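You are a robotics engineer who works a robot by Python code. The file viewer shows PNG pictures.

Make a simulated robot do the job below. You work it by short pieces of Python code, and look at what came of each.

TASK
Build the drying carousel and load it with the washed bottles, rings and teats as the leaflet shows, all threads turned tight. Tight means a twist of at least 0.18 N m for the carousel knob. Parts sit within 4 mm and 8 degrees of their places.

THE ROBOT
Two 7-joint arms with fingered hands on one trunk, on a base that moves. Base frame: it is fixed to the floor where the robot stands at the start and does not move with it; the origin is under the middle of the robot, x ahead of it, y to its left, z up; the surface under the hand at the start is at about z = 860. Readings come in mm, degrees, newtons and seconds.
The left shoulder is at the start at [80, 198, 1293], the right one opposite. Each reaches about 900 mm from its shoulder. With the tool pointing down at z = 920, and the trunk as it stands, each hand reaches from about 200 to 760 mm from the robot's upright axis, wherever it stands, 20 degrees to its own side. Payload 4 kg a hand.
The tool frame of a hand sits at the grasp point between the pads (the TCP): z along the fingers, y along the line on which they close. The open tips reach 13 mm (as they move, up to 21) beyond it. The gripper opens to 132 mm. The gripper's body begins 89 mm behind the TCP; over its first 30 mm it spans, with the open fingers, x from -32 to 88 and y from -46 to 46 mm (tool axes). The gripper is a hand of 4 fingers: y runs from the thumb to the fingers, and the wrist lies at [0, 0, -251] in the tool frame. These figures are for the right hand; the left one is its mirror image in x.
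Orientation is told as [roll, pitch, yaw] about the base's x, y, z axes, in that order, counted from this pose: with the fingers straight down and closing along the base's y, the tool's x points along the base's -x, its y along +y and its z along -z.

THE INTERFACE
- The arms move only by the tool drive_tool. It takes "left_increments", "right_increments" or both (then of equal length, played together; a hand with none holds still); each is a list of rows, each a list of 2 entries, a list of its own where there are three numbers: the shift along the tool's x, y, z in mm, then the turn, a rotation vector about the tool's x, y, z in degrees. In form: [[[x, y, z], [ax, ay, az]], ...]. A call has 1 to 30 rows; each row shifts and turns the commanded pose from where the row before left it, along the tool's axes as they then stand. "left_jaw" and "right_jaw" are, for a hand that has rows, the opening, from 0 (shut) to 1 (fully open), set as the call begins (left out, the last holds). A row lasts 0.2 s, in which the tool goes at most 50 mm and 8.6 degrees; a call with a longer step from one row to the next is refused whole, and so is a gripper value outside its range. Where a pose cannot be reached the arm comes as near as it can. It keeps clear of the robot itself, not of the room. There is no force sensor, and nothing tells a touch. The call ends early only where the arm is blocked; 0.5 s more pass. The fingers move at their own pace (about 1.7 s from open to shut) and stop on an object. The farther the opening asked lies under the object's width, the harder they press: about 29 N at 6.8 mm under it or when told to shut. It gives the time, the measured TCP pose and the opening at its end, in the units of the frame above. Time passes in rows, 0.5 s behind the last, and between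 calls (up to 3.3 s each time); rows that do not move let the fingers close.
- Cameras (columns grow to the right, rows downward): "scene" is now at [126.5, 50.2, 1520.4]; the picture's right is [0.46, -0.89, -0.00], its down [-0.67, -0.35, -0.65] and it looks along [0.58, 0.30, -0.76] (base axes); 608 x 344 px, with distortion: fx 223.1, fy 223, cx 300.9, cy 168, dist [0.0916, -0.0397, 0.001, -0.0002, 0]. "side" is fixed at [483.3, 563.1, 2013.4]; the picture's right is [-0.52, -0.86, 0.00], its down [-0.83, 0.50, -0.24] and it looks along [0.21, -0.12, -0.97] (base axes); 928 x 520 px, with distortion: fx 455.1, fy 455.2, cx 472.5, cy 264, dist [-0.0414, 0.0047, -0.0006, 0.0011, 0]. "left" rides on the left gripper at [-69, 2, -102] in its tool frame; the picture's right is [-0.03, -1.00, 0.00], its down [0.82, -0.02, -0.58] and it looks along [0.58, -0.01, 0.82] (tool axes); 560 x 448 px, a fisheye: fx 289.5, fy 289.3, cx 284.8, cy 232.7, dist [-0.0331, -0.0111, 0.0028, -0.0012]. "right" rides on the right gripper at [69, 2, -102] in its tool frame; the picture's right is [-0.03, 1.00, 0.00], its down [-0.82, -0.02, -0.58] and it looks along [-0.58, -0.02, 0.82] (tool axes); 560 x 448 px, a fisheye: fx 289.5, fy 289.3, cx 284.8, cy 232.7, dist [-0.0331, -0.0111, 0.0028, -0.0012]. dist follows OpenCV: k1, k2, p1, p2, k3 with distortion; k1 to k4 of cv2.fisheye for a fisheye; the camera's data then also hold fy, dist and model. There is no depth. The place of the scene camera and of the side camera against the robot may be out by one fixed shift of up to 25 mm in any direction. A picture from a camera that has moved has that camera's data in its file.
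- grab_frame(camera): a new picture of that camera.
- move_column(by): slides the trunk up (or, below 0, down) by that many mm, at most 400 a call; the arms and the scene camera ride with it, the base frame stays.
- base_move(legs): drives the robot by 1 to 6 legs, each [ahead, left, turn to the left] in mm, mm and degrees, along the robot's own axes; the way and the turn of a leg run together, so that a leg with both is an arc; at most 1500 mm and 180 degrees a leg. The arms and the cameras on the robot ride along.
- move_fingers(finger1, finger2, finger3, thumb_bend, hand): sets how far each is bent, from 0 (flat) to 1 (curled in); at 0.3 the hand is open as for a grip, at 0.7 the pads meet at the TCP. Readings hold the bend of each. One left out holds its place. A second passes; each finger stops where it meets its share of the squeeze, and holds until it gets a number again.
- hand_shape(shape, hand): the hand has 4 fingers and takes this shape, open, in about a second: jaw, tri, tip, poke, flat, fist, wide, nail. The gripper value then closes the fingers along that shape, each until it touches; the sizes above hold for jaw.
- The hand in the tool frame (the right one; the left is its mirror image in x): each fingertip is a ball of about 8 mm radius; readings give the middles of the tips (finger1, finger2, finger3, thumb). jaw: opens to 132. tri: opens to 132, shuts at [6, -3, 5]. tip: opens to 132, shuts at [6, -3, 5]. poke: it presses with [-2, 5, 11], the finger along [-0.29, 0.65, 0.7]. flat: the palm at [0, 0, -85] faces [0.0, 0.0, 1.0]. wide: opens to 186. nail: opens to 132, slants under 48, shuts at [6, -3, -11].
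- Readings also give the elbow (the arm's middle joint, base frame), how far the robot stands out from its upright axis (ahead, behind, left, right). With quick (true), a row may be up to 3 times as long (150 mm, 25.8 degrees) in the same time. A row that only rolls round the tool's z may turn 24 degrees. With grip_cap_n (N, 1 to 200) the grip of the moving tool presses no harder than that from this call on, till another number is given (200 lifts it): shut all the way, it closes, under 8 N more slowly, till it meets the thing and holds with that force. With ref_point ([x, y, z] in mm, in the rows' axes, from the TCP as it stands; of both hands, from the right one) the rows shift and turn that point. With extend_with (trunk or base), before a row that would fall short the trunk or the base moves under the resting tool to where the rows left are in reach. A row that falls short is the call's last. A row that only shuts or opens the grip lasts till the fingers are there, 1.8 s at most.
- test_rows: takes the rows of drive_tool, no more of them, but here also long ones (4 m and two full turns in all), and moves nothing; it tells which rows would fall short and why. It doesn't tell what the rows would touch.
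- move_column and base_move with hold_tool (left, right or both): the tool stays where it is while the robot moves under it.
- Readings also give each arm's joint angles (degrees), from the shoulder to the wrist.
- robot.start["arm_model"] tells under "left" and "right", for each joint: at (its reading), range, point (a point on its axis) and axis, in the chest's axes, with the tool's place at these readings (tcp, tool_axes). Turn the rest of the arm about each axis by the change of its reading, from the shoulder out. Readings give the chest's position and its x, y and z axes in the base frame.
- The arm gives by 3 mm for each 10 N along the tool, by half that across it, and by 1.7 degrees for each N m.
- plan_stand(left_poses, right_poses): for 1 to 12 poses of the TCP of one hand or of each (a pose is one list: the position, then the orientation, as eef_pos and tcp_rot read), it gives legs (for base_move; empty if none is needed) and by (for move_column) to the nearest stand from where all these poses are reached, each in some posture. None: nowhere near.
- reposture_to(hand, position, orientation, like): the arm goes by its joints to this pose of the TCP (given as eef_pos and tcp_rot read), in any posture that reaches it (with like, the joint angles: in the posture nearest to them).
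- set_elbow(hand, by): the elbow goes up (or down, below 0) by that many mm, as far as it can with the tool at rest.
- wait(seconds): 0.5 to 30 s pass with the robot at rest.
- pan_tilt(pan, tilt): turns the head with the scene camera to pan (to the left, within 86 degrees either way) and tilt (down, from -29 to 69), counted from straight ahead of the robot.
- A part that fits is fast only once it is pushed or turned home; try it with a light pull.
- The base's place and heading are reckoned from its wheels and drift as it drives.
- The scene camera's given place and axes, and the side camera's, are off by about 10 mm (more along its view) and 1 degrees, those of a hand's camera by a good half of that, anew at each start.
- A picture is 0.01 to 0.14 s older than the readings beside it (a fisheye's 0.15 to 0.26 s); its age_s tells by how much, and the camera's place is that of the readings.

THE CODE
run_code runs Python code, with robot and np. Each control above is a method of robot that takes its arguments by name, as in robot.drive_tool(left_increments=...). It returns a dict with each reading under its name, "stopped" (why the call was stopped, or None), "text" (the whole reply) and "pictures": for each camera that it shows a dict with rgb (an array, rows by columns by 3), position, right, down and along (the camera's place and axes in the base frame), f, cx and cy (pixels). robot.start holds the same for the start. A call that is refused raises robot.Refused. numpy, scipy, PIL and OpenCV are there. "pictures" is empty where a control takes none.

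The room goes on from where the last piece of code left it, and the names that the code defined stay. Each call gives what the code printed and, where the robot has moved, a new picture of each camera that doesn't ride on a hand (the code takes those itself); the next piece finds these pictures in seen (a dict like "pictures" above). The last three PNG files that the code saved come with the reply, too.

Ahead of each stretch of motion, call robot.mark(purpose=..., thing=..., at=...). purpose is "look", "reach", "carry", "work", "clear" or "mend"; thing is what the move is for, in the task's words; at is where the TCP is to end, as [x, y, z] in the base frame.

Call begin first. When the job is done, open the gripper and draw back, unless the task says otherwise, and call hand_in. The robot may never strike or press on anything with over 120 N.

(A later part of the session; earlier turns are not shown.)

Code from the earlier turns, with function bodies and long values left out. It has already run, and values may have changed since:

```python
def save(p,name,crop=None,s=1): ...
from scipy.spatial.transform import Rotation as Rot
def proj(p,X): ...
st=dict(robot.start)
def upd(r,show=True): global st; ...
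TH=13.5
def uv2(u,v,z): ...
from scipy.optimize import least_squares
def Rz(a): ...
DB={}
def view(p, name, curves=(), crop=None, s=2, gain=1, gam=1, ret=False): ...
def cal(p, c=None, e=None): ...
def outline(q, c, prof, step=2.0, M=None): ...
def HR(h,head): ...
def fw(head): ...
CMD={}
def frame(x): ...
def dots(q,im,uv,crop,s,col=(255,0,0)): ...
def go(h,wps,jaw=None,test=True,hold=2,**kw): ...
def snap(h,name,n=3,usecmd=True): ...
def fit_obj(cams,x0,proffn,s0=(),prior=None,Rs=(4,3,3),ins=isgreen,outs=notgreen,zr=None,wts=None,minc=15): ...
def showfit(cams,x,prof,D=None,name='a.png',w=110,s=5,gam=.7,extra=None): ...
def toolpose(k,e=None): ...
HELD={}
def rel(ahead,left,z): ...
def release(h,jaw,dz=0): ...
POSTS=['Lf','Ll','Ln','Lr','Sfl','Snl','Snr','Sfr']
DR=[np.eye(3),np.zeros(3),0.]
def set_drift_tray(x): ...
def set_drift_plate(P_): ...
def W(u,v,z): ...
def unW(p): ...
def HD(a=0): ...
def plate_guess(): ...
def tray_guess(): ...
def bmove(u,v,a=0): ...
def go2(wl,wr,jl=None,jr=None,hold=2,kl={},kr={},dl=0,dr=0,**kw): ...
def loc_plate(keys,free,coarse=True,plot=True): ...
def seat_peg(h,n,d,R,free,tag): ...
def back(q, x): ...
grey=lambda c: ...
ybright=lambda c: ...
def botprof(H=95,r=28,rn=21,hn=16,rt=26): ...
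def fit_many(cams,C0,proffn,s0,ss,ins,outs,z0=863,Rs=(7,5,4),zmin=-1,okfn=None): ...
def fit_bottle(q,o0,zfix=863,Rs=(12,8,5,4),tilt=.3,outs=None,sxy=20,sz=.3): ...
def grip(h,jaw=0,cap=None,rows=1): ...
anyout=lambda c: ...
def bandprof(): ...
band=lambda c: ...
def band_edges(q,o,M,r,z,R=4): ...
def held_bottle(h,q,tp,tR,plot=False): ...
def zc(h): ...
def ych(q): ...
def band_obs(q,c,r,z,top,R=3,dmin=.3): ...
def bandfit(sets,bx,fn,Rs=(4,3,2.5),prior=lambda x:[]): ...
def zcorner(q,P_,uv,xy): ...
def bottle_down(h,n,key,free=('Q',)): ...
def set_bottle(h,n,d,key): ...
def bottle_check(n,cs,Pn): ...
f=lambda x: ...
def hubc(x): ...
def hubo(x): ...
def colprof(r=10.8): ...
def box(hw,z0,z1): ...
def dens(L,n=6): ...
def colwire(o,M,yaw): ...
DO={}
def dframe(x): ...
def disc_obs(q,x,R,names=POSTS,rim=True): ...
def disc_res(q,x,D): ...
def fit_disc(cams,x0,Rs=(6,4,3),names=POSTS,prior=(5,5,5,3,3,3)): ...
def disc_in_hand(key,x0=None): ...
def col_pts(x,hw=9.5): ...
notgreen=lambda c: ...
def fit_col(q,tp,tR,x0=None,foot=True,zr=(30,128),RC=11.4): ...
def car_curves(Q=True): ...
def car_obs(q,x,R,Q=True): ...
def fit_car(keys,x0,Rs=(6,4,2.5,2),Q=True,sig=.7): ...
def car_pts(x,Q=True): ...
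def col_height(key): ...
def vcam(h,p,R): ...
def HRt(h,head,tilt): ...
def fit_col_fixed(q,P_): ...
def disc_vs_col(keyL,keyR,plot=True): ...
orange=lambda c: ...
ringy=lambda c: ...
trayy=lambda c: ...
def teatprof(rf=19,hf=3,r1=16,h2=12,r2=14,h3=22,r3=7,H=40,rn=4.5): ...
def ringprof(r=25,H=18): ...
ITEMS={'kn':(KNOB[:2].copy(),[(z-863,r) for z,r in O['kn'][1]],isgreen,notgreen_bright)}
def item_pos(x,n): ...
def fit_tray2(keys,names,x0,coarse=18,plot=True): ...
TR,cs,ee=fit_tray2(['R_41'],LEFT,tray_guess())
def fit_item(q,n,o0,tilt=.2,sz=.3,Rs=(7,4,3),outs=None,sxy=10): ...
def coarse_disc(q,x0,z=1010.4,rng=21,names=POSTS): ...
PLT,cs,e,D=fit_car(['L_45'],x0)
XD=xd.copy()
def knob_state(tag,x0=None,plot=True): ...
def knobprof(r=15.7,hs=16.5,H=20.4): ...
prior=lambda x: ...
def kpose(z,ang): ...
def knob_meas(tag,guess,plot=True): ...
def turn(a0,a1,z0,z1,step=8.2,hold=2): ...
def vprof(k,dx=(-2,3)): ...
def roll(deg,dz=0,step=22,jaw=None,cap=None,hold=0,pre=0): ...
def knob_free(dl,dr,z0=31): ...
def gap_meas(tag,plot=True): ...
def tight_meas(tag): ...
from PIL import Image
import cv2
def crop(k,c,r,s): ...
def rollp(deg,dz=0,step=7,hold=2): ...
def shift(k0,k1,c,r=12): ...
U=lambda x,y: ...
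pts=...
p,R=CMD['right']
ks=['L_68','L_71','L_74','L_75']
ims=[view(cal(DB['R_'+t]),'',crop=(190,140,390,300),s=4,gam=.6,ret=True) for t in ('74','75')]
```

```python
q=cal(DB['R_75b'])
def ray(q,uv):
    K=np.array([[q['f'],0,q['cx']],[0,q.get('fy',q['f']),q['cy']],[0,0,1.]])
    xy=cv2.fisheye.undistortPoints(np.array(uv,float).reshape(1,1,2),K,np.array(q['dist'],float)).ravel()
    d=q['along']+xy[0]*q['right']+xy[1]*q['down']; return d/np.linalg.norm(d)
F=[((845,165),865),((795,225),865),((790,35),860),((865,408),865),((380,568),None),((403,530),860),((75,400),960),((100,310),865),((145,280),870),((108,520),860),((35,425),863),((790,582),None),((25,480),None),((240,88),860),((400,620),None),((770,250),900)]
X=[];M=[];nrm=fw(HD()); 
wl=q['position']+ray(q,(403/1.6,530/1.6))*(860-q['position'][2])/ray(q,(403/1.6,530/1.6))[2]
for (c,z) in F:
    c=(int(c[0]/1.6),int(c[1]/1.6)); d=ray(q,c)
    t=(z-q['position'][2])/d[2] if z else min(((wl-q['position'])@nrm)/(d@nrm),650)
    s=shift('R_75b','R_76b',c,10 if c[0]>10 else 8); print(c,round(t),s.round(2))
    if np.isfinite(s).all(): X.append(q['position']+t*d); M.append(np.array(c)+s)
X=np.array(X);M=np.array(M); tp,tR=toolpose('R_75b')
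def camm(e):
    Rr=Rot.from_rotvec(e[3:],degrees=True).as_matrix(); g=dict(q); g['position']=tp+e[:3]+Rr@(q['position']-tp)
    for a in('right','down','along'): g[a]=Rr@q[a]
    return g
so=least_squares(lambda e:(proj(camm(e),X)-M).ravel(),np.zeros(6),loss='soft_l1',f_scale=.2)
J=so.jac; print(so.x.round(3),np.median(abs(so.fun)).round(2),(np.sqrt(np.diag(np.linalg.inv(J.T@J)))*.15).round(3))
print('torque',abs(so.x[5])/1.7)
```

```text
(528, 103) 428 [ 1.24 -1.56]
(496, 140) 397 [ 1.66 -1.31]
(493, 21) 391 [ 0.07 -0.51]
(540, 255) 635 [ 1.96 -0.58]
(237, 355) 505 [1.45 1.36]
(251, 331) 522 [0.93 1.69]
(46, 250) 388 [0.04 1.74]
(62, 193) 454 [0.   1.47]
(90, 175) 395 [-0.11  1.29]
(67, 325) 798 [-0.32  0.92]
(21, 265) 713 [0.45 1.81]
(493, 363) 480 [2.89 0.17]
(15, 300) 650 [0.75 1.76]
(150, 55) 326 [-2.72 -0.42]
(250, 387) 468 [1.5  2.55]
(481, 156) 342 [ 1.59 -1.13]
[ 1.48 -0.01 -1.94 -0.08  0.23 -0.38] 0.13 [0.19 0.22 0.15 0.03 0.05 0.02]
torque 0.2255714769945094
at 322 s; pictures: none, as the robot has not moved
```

```python
import os,glob
print(sorted(glob.glob('*.png')))
print([ (k,np.round(unW(DB[k]['position'])).astype(int).tolist()) for k in DB if not k[2:4].isdigit() or int(k[2:4])<50])
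print(XD,PLT,TR, DR)
```

```text
['a.png', 'b.png', 'c.png', 'k.png', 'l.png', 'leaf.png', 'now.png', 'o.png', 'r.png', 'scene.png', 'side.png']
[('L_a', [501, 139, 1114]), ('R_a', [530, -161, 1134]), ('L_b', [500, 138, 1114]), ('L_c', [491, 76, 1068]), ('R_c', [474, -102, 1101]), ('R_0', [512, -144, 1170]), ('R_1', [642, -182, 1131]), ('L_d', [512, 114, 1036]), ('L_e', [512, 115, 1036]), ('R_e', [474, -102, 1101]), ('L_f', [513, 115, 1080]), ('R_f', [474, -102, 1101]), ('R_g', [488, -106, 1033]), ('R_h', [610, -79, 1142]), ('L_h', [553, 153, 1143]), ('R_i', [768, 494, 1140]), ('L_i', [708, 725, 1142]), ('R_j', [837, 559, 1074]), ('R_k', [836, 558, 1054]), ('R_l', [836, 559, 1047]), ('R_m', [837, 558, 1049]), ('L_n', [848, 676, 1073]), ('L_o', [846, 676, 1048]), ('L_p', [848, 676, 1052]), ('L_q', [713, 726, 1136]), ('R_q', [767, 490, 1143]), ('L_r', [565, 178, 1135]), ('R_r', [621, -60, 1143]), ('R_s', [504, -60, 1034]), ('L_t', [499, 26, 1035]), ('R_t', [623, -89, 1142]), ('L_u', [677, 724, 1138]), ('R_u', [746, 465, 1142]), ('L_v', [737, 694, 1075]), ('L_w1', [737, 695, 1048]), ('L_w2', [736, 695, 1051]), ('R_x', [728, 575, 1076]), ('R_y1', [726, 573, 1047]), ('R_y2', [728, 574, 1051]), ('L_z', [753, 729, 1167]), ('R_z', [708, 527, 1165]), ('L_1', [644, 36, 1167]), ('R_1b', [596, -167, 1164]), ('R_2', [597, -170, 1042]), ('L_3', [644, 40, 1166]), ('R_3', [589, -149, 1042]), ('L_4', [523, -163, 1042]), ('R_4', [631, -314, 1165]), ('L_5', [521, -161, 1042]), ('L_6', [786, 713, 1164]), ('R_6', [774, 382, 1166]), ('L_7', [861, 696, 1075]), ('L_8', [861, 693, 1053]), ('R_8', [773, 381, 1165]), ('L_9', [862, 693, 1058]), ('R_9', [774, 381, 1166]), ('L_10', [731, 737, 1164]), ('R_10', [774, 382, 1166]), ('R_11', [854, 579, 1075]), ('R_12', [855, 579, 1053]), ('L_13', [731, 737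, 1164]), ('R_13', [777, 515, 1164]), ('L_14', [691, 49, 1163]), ('R_14', [741, -172, 1164]), ('R_15', [757, -167, 1041]), ('L_16', [680, -163, 1042]), ('R_16', [733, -339, 1163]), ('L_17', [737, 736, 1165]), ('R_17', [755, 387, 1165]), ('L_18', [732, 723, 1076]), ('L_19', [733, 722, 1053]), ('R_20', [729, 609, 1076]), ('R_21', [725, 606, 1052]), ('L_22', [648, 709, 1154]), ('R_22', [762, 419, 1157]), ('L_23', [588, 201, 1152]), ('R_23', [707, -85, 1156]), ('L_24', [564, 79, 1092]), ('L_25', [582, 256, 1142]), ('R_25', [726, -45, 1003]), ('R_26', [725, -46, 988]), ('R_27', [725, -45, 1029]), ('R_28', [707, -102, 1147]), ('L_29', [619, 764, 1141]), ('R_29', [750, 409, 1146]), ('L_30', [642, 672, 1143]), ('L_31', [771, 668, 1138]), ('L_32', [769, 668, 1117]), ('L_33', [767, 668, 1104]), ('L_34', [769, 669, 1108]), ('L_35', [611, 848, 1110]), ('R_36', [750, 408, 1147]), ('L_37', [610, 848, 1110]), ('R_37', [808, 616, 1182]), ('L_38', [610, 848, 1110]), ('R_38', [807, 617, 1153]), ('L_39', [610, 848, 1110]), ('R_39', [806, 617, 1133]), ('L_40', [610, 848, 1110]), ('R_41', [562, -61, 1093]), ('R_42', [655, -120, 983]), ('R_43', [654, -121, 982]), ('R_44', [754, -40, 1177]), ('L_45', [607, 845, 1111]), ('R_45', [820, 485, 1177]), ('L_46', [608, 846, 1110]), ('R_46', [908, 710, 1174]), ('L_47', [607, 846, 1110]), ('R_47', [901, 731, 1160]), ('L_48', [607, 846, 1110]), ('R_48', [801, 613, 1157]), ('L_49', [607, 846, 1110]), ('R_49', [801, 615, 1155])]
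[ 623.04  905.09 1010.84    0.21   -0.08   18.07] [624.14 905.25  17.95] [12.   67.78  4.87] [array([[ 1.  , -0.09,  0.  ],
       [ 0.09,  1.  ,  0.  ],
       [ 0.  ,  0.  ,  1.  ]]), array([35.  , -3.87,  0.  ]), np.float64(4.923759657318895)]
at 322 s; pictures: none, as the robot has not moved
```

```python
ims=[view(cal(DB[k]),'',crop=(60,60,500,440),s=2,gam=.8,ret=True) for k in ('R_4','R_15','L_4','R_16')]
save(np.vstack([np.hstack(ims[:2]),np.hstack(ims[2:])]),'a.png')
im=Image.open('leaf.png'); print(im.size); im.save('b.png')
```

```text
(1440, 1120)
at 322 s; pictures: a.png, b.png
```

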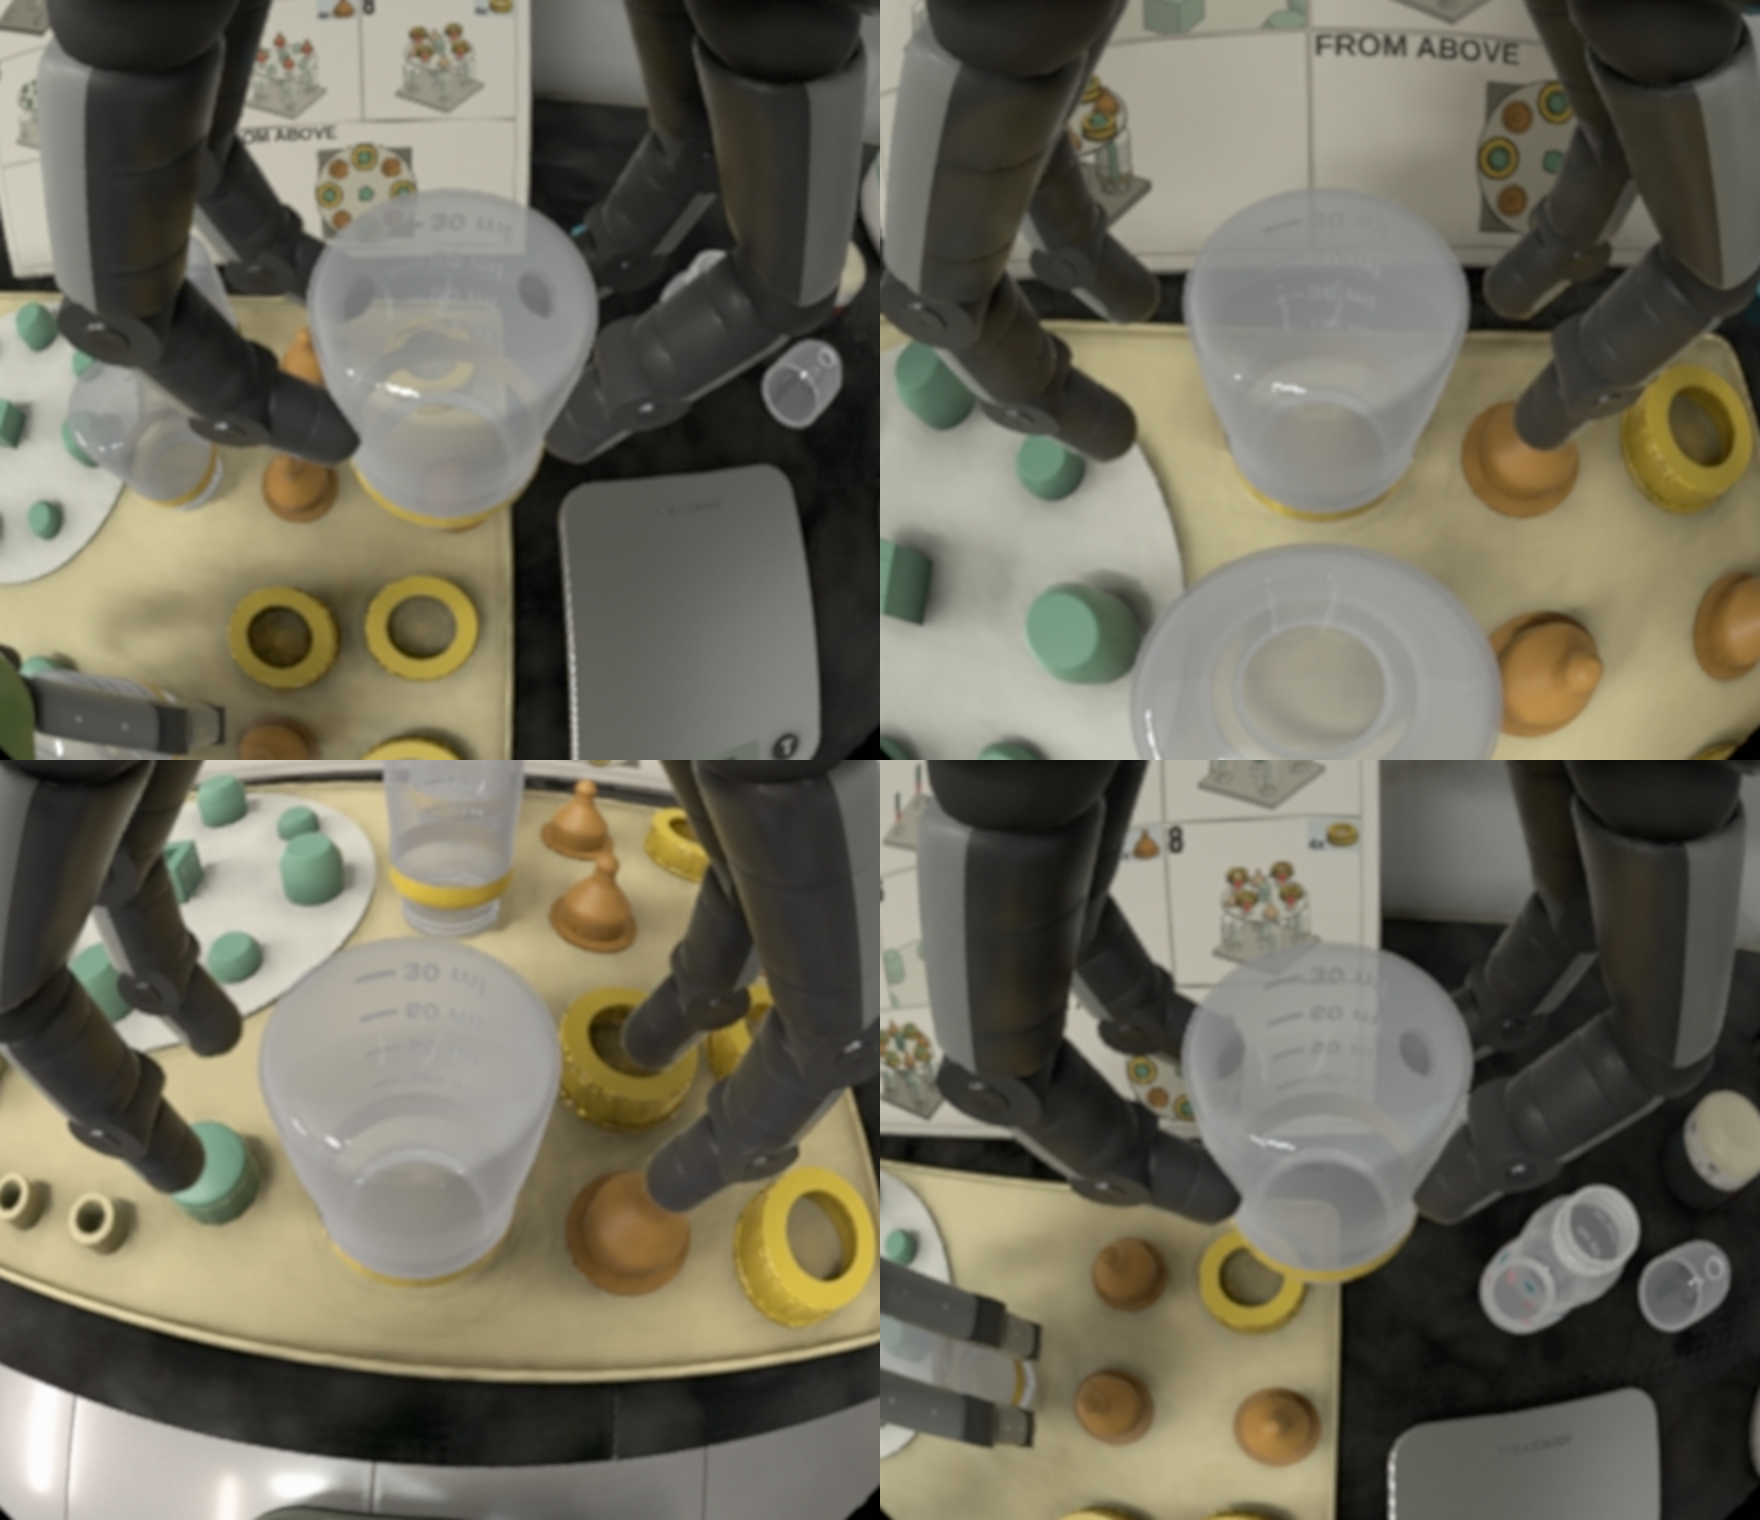

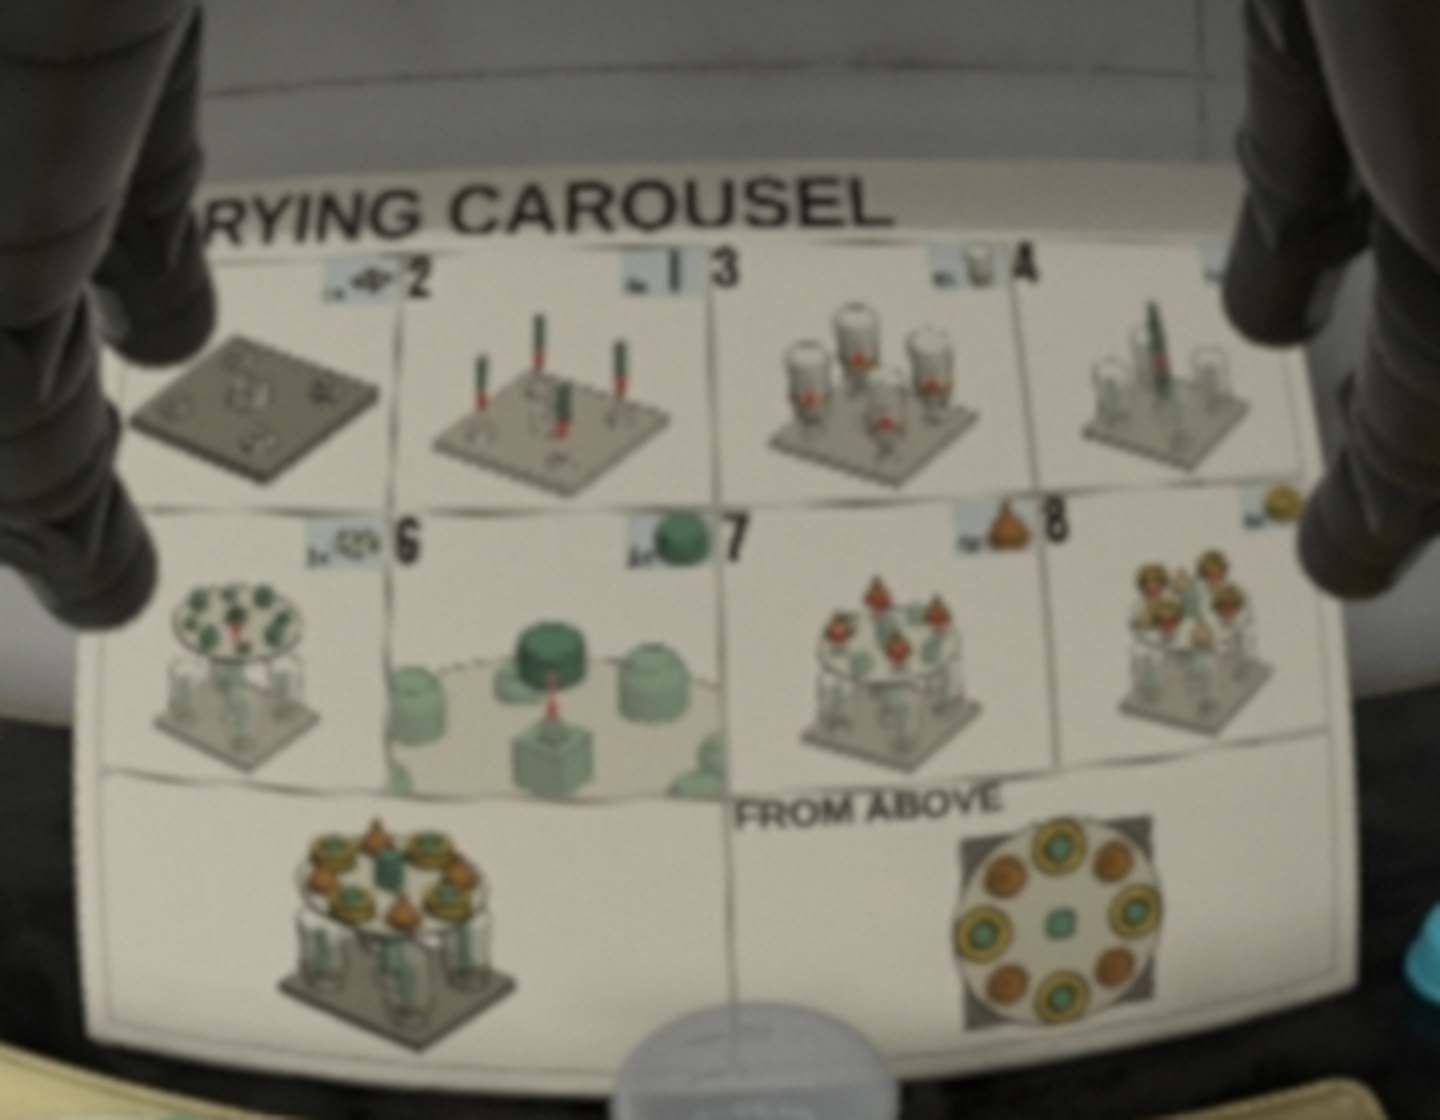

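```python
XD=fit_disc([cal(DB['R_76'])],XD,Rs=(8,5,3),prior=(5,5,5,.3,.3,3)); print(XD)
DYAW=XD[5]-HD(); print('disc yaw vs counter',DYAW, 'disc uv',unW(XD[:3]))
p,R=CMD['right']
robot.mark(purpose='reach',thing='teats',at=W(743,-300,1030).round(0).tolist())
go2([(rel(475,70,1085),HR('left',HD()))],[(p+[0,0,52],R),(rel(505,-215,1075),HR('right',HD()))],jl=.34,jr=.34,hold=0,kr=dict(blend=.6),dl=3,grip_cap_n=8)
bmove(235,-80); upd(robot.wait(seconds=.5))
snap('left','L_77'); snap('right','R_77')
NAMES=['t1','t2','t3','t4','r1','r2','r3','r4']
TR,cs,E=fit_tray2(['L_77','R_77'],NAMES,tray_guess()); print(tray_guess())
```

```text
disc n [425] med 0.19
[ 622.97  906.48 1010.77   -0.08    0.25   14.46]
disc yaw vs counter -3.9597363402980807 disc uv [ 845.55  677.87 1010.77]
base [238.07 -83.02] 0.3 t 330.1
tray [16.81 69.07  5.88] n 589 med px 0.29 e [[-0.2, -0.4, 0.1], [0.2, 0.4, 0.6]]
[16.19 60.97  4.92]
at 331 s; pictures: scene, side, a.png
```

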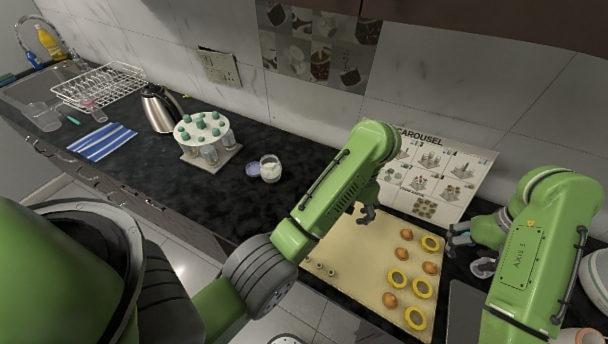

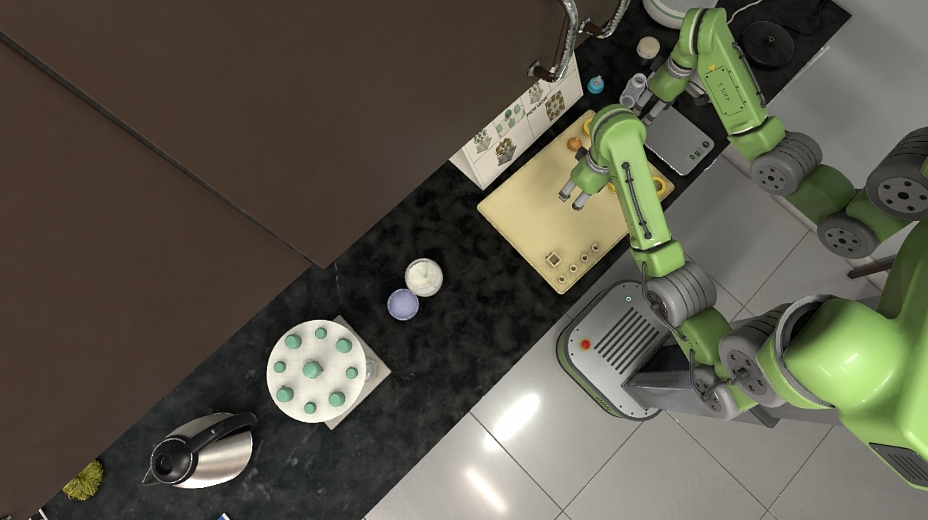

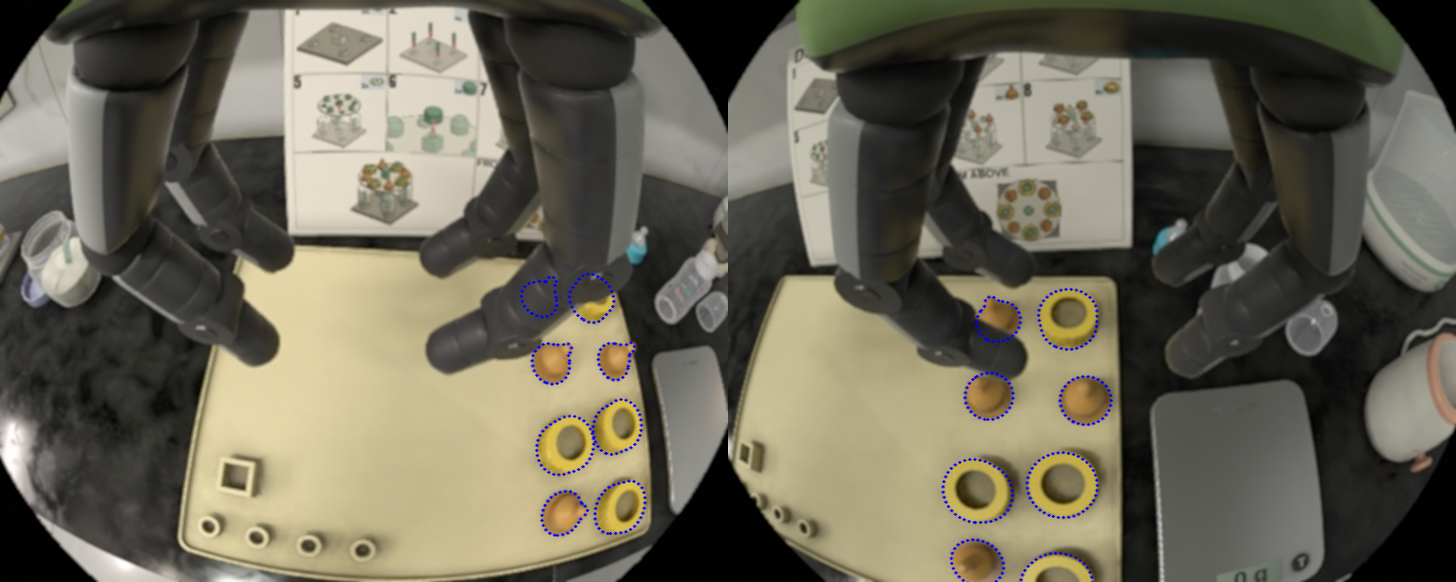

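```python
set_drift_tray(TR)
SX={'right':-17.8,'left':17.8}
def teat_pose(h,o,head,hz=30.5):
    R=HR(h,head); return np.asarray(o)+[0,0,hz]-R@np.array([SX[h],0,5.5]),R
def see_item(h,n,tag,o0=None,tilt=.2,sz=.5,w=70):
    q=snap(h,h[0].upper()+'_'+tag); o0=item_pos(TR,n) if o0 is None else o0
    x,D=fit_item(q,n,o0,tilt,sz); tp,tR=toolpose(h[0].upper()+'_'+tag)
    print(n,x.round(2),'moved',(x[:3]-o0).round(1),'n',len(D[0][3]),'in tool',(tR.T@(x[:3]-tp)).round(1),'tips',st[h+'_fingertips'])
    showfit([q],x,ITEMS[n][1],D,w=w,s=5); return x,tR.T@(x[:3]-tp)
p,R=teat_pose('right',item_pos(TR,'t4'),HD())
robot.mark(purpose='reach',thing='teat',at=p.round(1).tolist())
go('right',[(p+[0,0,50],R),(p,R)],blend=.5)
x,it=see_item('right','t4','78')
```

```text
t4 [856.39 -38.82 863.03  -0.06  -0.11] moved [-0.6  0.3  0. ] n 153 in tool [-17.3   0.2  36.2] tips [[18.7, 30.6, 4.8], [-18.2, 30.5, 5.2], [-18.1, -29.5, 5.4], [19.1, -28.6, 5.0]]
at 332 s; pictures: scene, side, a.png
```

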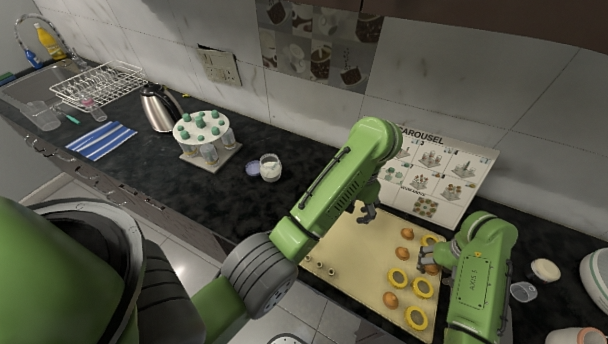

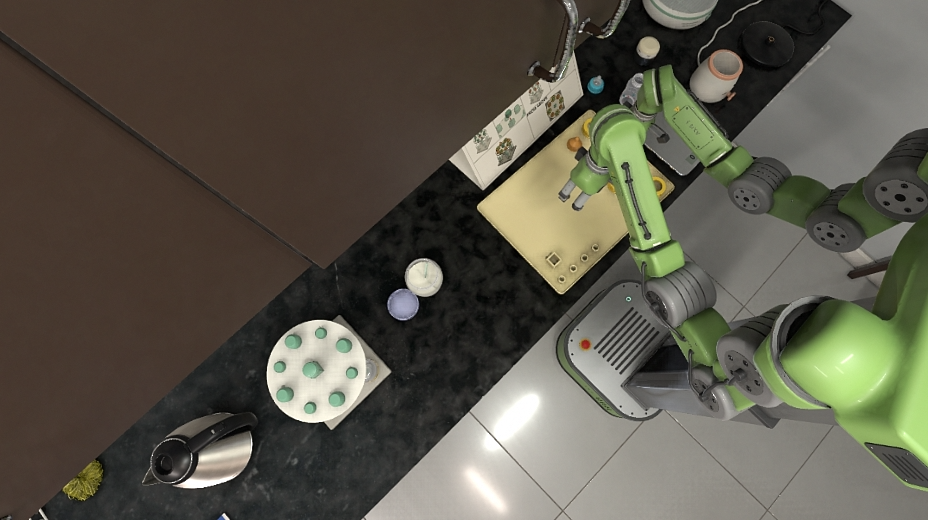

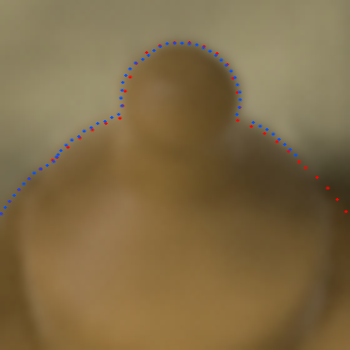

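```python
upd(robot.move_fingers(finger2=.73,finger3=.73,hand='right'))
x,it=see_item('right','t4','79',o0=x[:3],tilt=4,sz=1,w=150)
```

```text
t4 [856.53 -38.73 862.98  -0.45  -0.18] moved [ 0.1  0.1 -0.1] n 133 in tool [-17.5   0.3  36.2] tips [[18.7, 30.6, 4.8], [-17.9, 17.3, 4.7], [-18.2, -19.9, 4.7], [19.1, -28.6, 5.0]]
at 333 s; pictures: scene, side, a.png
```

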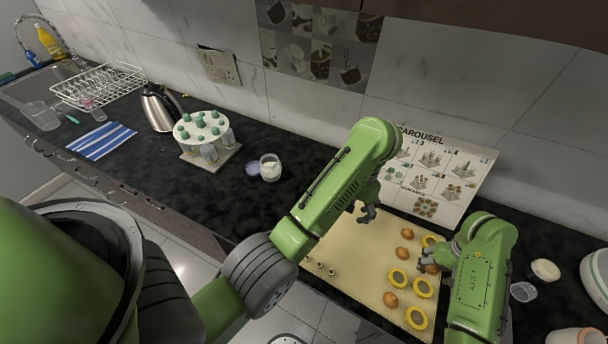

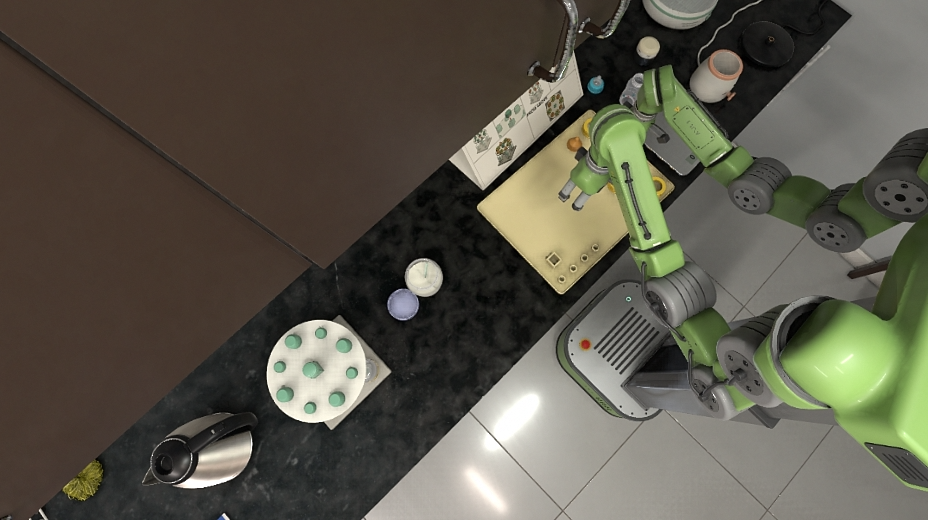

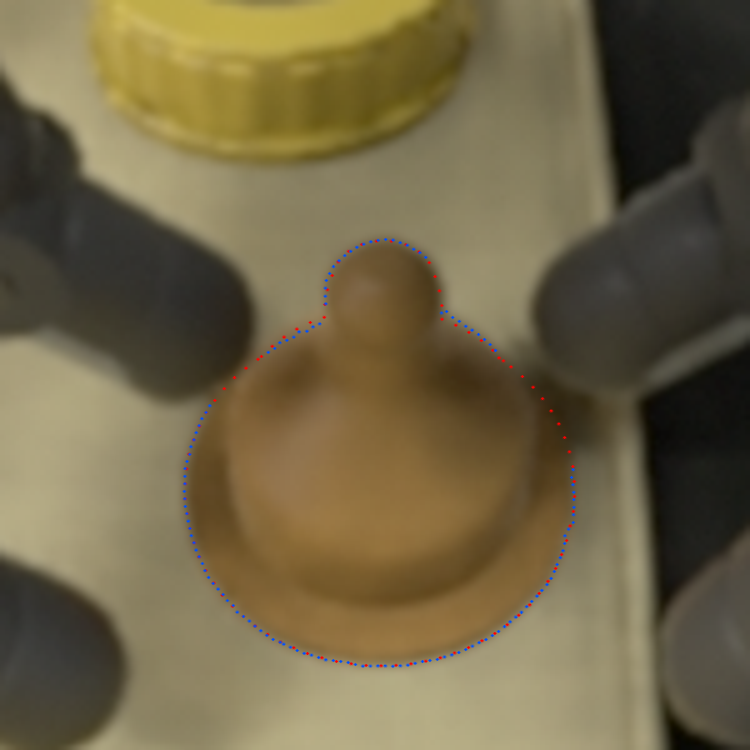

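```python
upd(robot.wait(seconds=.8))
x,it=see_item('right','t4','80',o0=x[:3],tilt=4,sz=1,w=150)
```

```text
t4 [856.62 -39.24 863.28   0.21   0.07] moved [ 0.1 -0.5  0.3] n 109 in tool [-17.4  -0.3  35.9] tips [[18.7, 30.6, 4.8], [-17.8, 12.3, 4.2], [-18.2, -13.4, 3.8], [19.1, -28.6, 5.0]]
at 334 s; pictures: scene, side, a.png
```

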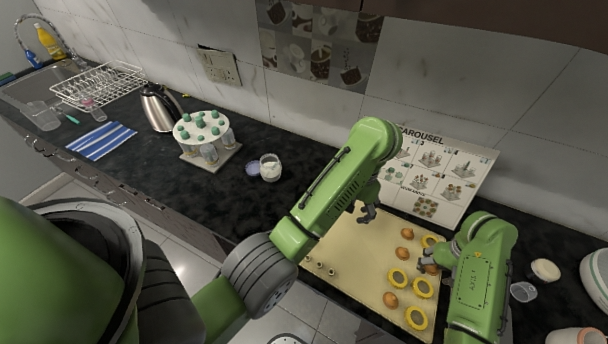

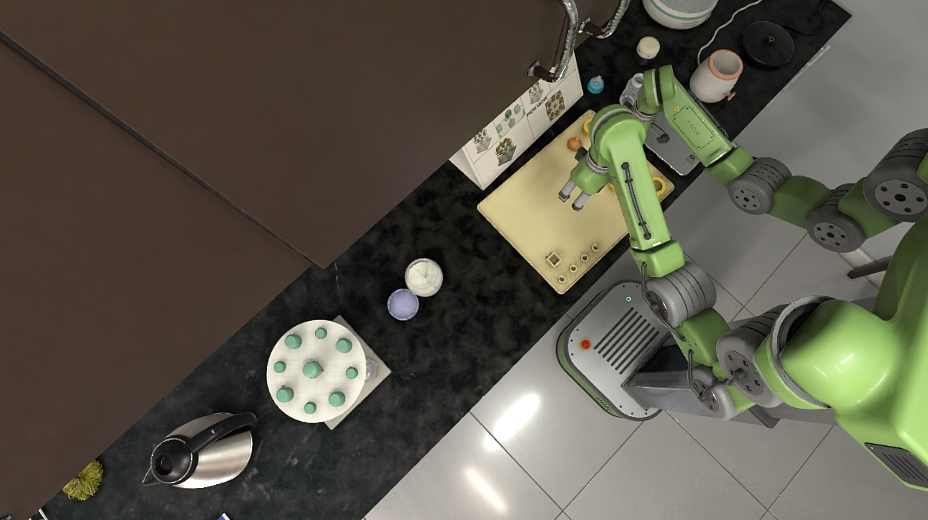

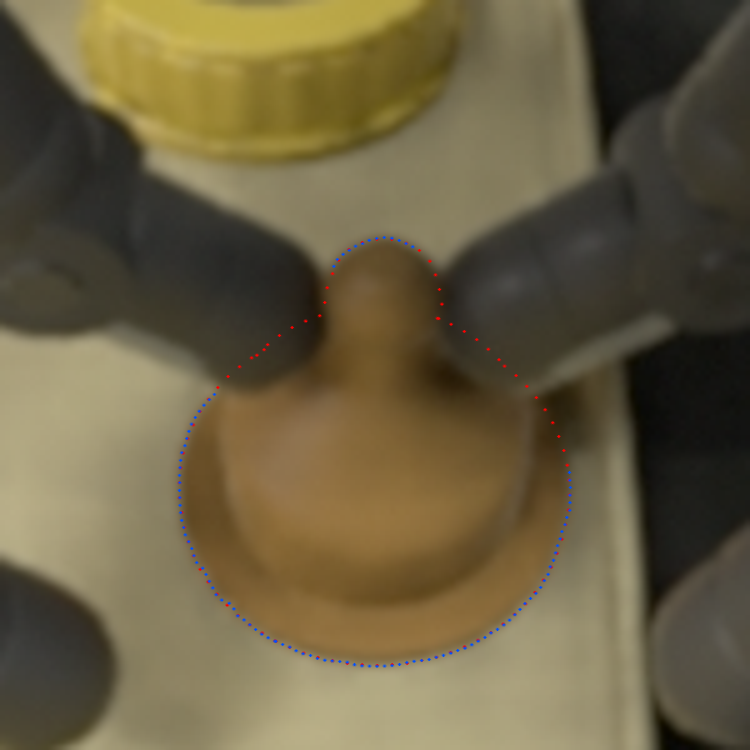

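```python
pl,Rl=teat_pose('left',item_pos(TR,'t2'),HD(),hz=30)
p,R=CMD['right']
robot.mark(purpose='reach',thing='teat',at=pl.round(1).tolist())
go2([(pl+[0,0,55],Rl),(pl,Rl)],[(p+[0,0,12],R),(p+[0,0,95],R),(W(725,-410,1065),R)],kl=dict(blend=.5),kr=dict(blend=.5,v=35),dl=3,dr=1,grip_cap_n=12)
def held(h,n,tag,x0=None,w=150,plot=True):
    key=h[0].upper()+'_'+tag; q=snap(h,key); tp,tR=toolpose(key)
    o0=tp+tR@(HELD[h][0] if x0 is None else x0)
    x,D=fit_obj([q],np.r_[o0,0,0],lambda:ITEMS[n][1],(),lambda x:np.r_[(x[:3]-o0)/[4,4,1.5],x[3:5]/6],Rs=(7,4,3),ins=ITEMS[n][2],outs=lambda c:~ITEMS[n][2](c))
    o,M=frame(x); HELD[h]=(tR.T@(o-tp),tR.T@M[:,2]); print(h,'holds',n,HELD[h][0].round(1),'axis',HELD[h][1].round(3),'n',len(D[0][3]),st[h+'_fingertips'])
    return showfit([q],x,ITEMS[n][1],D,name=None,w=w,s=4)
a=held('right','t4','81',it); save(a,'b.png')
x,itl=see_item('left','t2','81',w=150)
```

```text
right holds t4 [-16.4  -0.9  35.2] axis [ 0.01  0.02 -1.  ] n 112 [[18.7, 30.6, 4.8], [-17.8, 10.2, 4.7], [-18.2, -13.2, 4.6], [19.1, -28.6, 5.0]]
t2 [832.69  45.54 864.77   0.02  -0.  ] moved [-0.7  2.2  1.8] n 169 in tool [17.5 -1.8 33.4] tips [[-18.3, 30.9, 4.9], [18.7, 30.1, 4.9], [18.5, -30.1, 5.1], [-18.1, -29.4, 4.6]]
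at 338 s; pictures: scene, side, b.png, a.png
```

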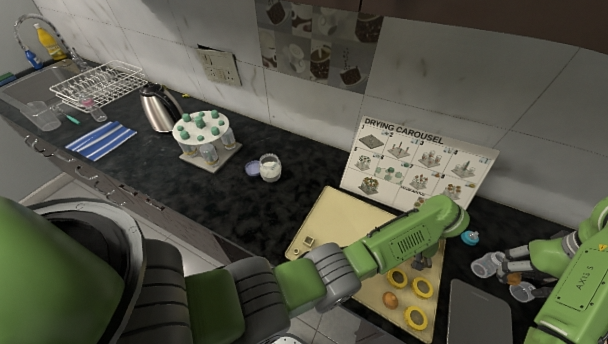

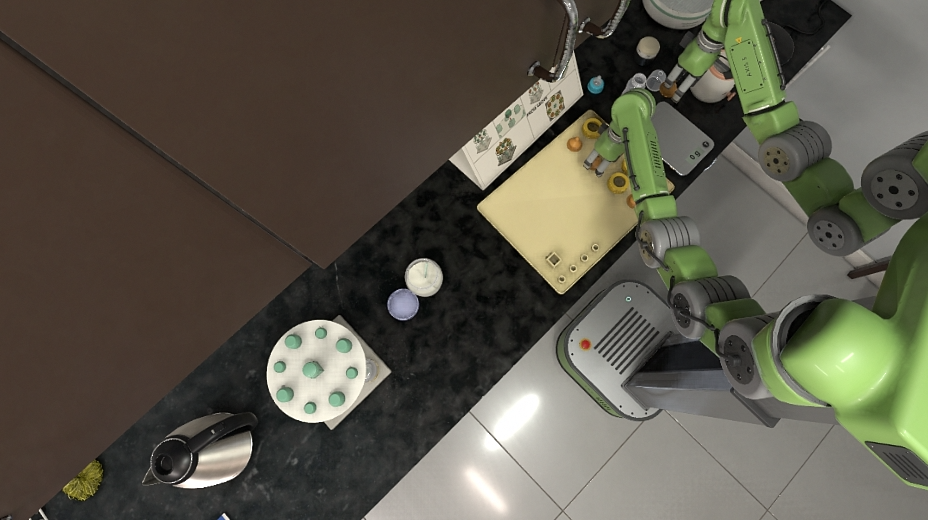

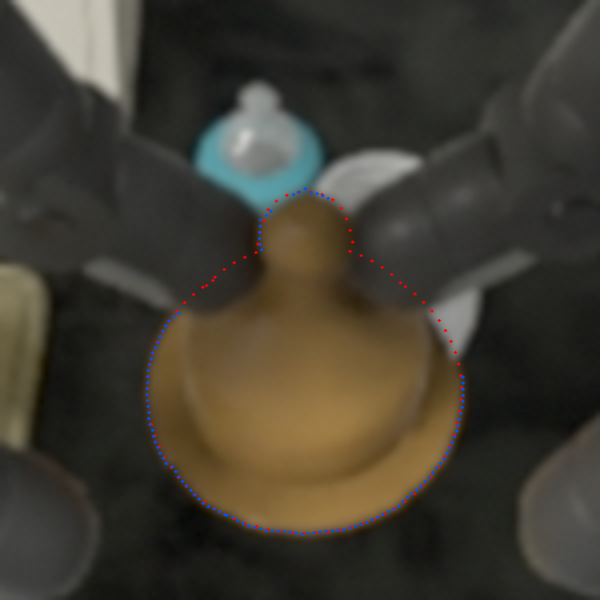

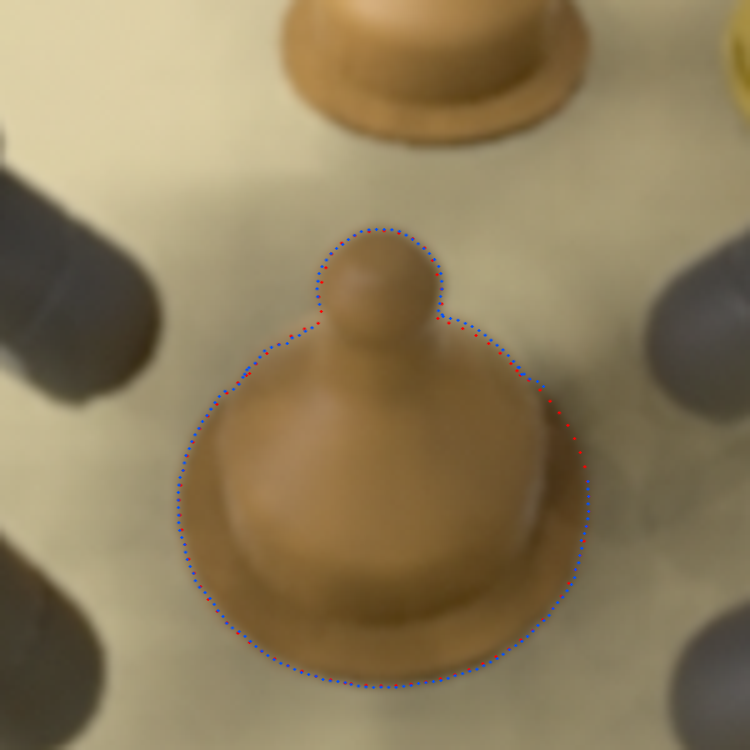

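```python
def nudge(h,d,hold=0):
    p,R=CMD[h]; upd(robot.drive_tool(**{h+'_increments':[[[float(v) for v in d],[0,0,0]]]+[[[0,0,0],[0,0,0]]]*hold})); CMD[h]=(p+R@np.array(d,float),R)
def pinch(h,b=.73,w=0.7):
    upd(robot.move_fingers(finger2=b,finger3=b,hand=h)); t=st[h+'_fingertips']
    if t[1][1]-t[2][1]>26: upd(robot.wait(seconds=w))
    print('pinch',st[h+'_fingertips'])
nudge('left',[-0.8,-1.8,-1.2]); pinch('left')
x,itl=see_item('left','t2','82',o0=x[:3],tilt=4,sz=1,w=150)
```

```text
pinch [[-18.3, 30.9, 4.9], [17.6, 11.3, 4.8], [17.9, -11.9, 5.0], [-18.1, -29.4, 4.6]]
t2 [831.72  45.73 864.77  -0.01  -0.17] moved [-1.   0.2  0. ] n 119 in tool [17.5 -0.5 34.7] tips [[-18.3, 30.9, 4.9], [17.6, 11.3, 4.8], [17.9, -11.9, 5.0], [-18.1, -29.4, 4.6]]
at 340 s; pictures: scene, side, a.png
```

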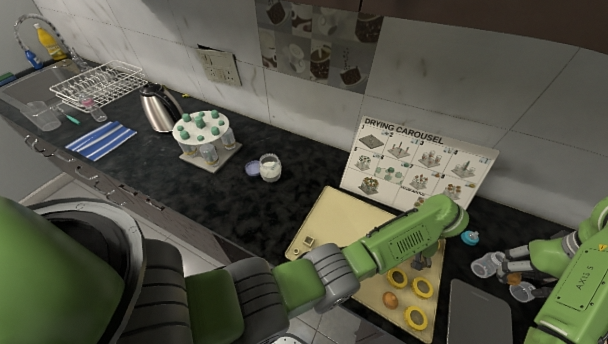

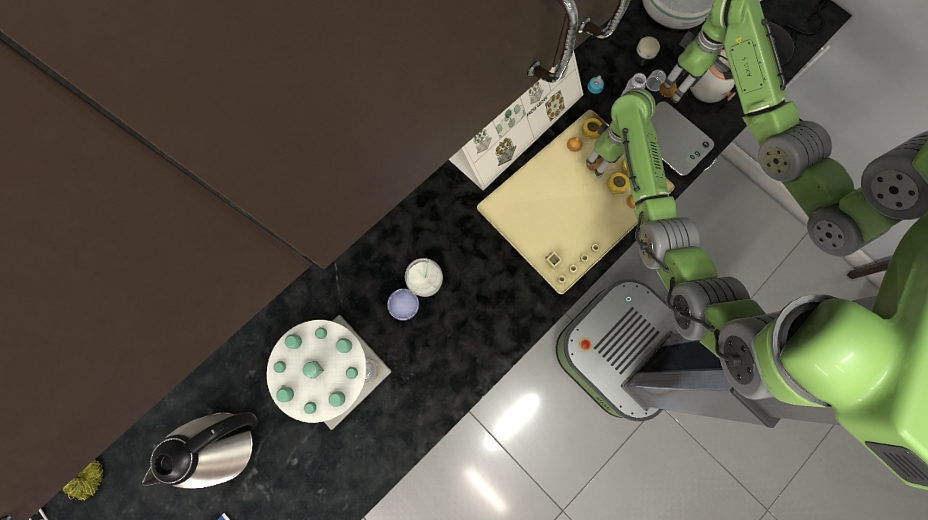

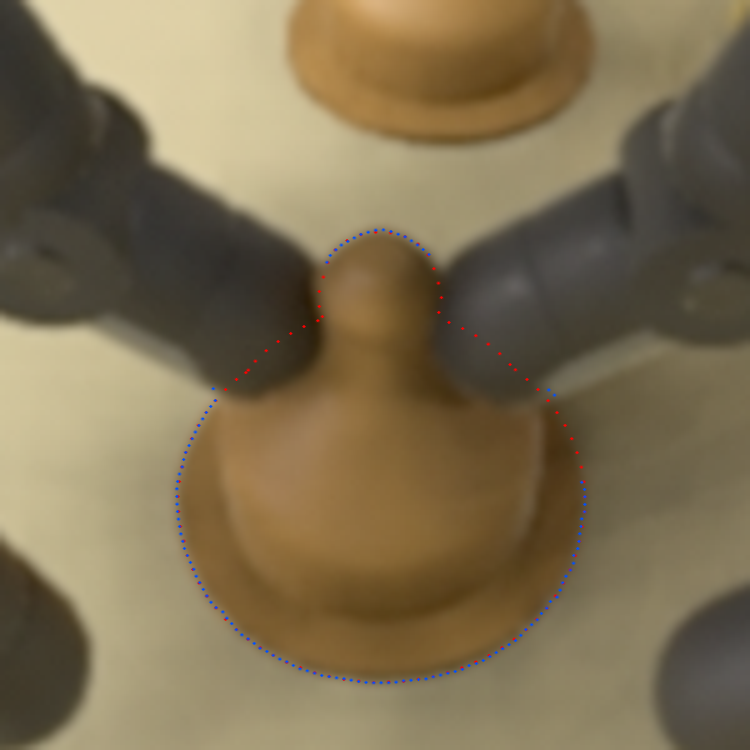

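```python
p,R=CMD['left']
robot.mark(purpose='carry',thing='teats',at=W(890,715,1050).round(0).tolist())
go2([(p+[0,0,12],R),(p+[0,0,90],R),(rel(500,70,1100),HR('left',HD(10)))],[(rel(510,-200,1100),HR('right',HD(0)))],kl=dict(blend=.6,v=38),dr=5,hold=0)
bmove(240,640); upd(robot.wait(seconds=.5))
a=held('left','t2','83',itl); b=held('right','t4','83'); save(np.hstack([a,b]),'b.png')
def disc_guess(): return np.r_[W(845.5,677.9,0)[:2],HD(DYAW)]
def set_drift_disc(x):
    # counter frame from the disc's pose
    a=x[5]-DYAW-TH; DR[0]=Rz(a); DR[1]=np.r_[x[:2],0]-DR[0]@uv2(845.5,677.9,0); DR[2]=a
def show_disc(q,x,name=None,s=1.5,crop=None,names=POSTS):
    im=view(q,'',(),crop,s,gam=.8,ret=True); o,M=dframe(x)
    for n in names:
        c,pf=DO[n]; dots(q,im,outline(q,(0,0),pf,4,M=lambda X:X@M.T+o+M@np.r_[c,0])[1],crop or (0,0),s,(255,0,0))
    if name: save(im,name)
    return im
ql,qr=cal(DB['L_83']),cal(DB['R_83'])
c=coarse_disc(ql,disc_guess()); print(disc_guess(),c)
XD=fit_disc([ql,qr],np.r_[c[:2],1010.6,0,0,c[2]],prior=(5,5,2,.3,.3,3)); print(XD)
save(np.hstack([show_disc(ql,XD),show_disc(qr,XD)]),'a.png')
```

```text
base [236.26 641.77] 0.5 t 348.0
left holds t2 [17.6 -0.3 35.3] axis [ 0.01 -0.   -1.  ] n 146 [[-18.3, 30.9, 4.9], [17.6, 11.3, 4.8], [17.9, -11.9, 5.0], [-18.1, -29.4, 4.6]]
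right holds t4 [-17.1  -0.7  36.6] axis [-0.02  0.01 -1.  ] n 124 [[18.7, 30.6, 4.8], [-17.8, 10.2, 4.7], [-18.2, -13.2, 4.6], [19.1, -28.6, 5.0]]
[612.52 911.87  15.42] [617.52 912.87  15.42]
disc n [160, 112] med 0.32
[ 615.51  911.23 1011.63    0.29   -0.09   15.34]
at 348 s; pictures: scene, side, b.png, a.png
```

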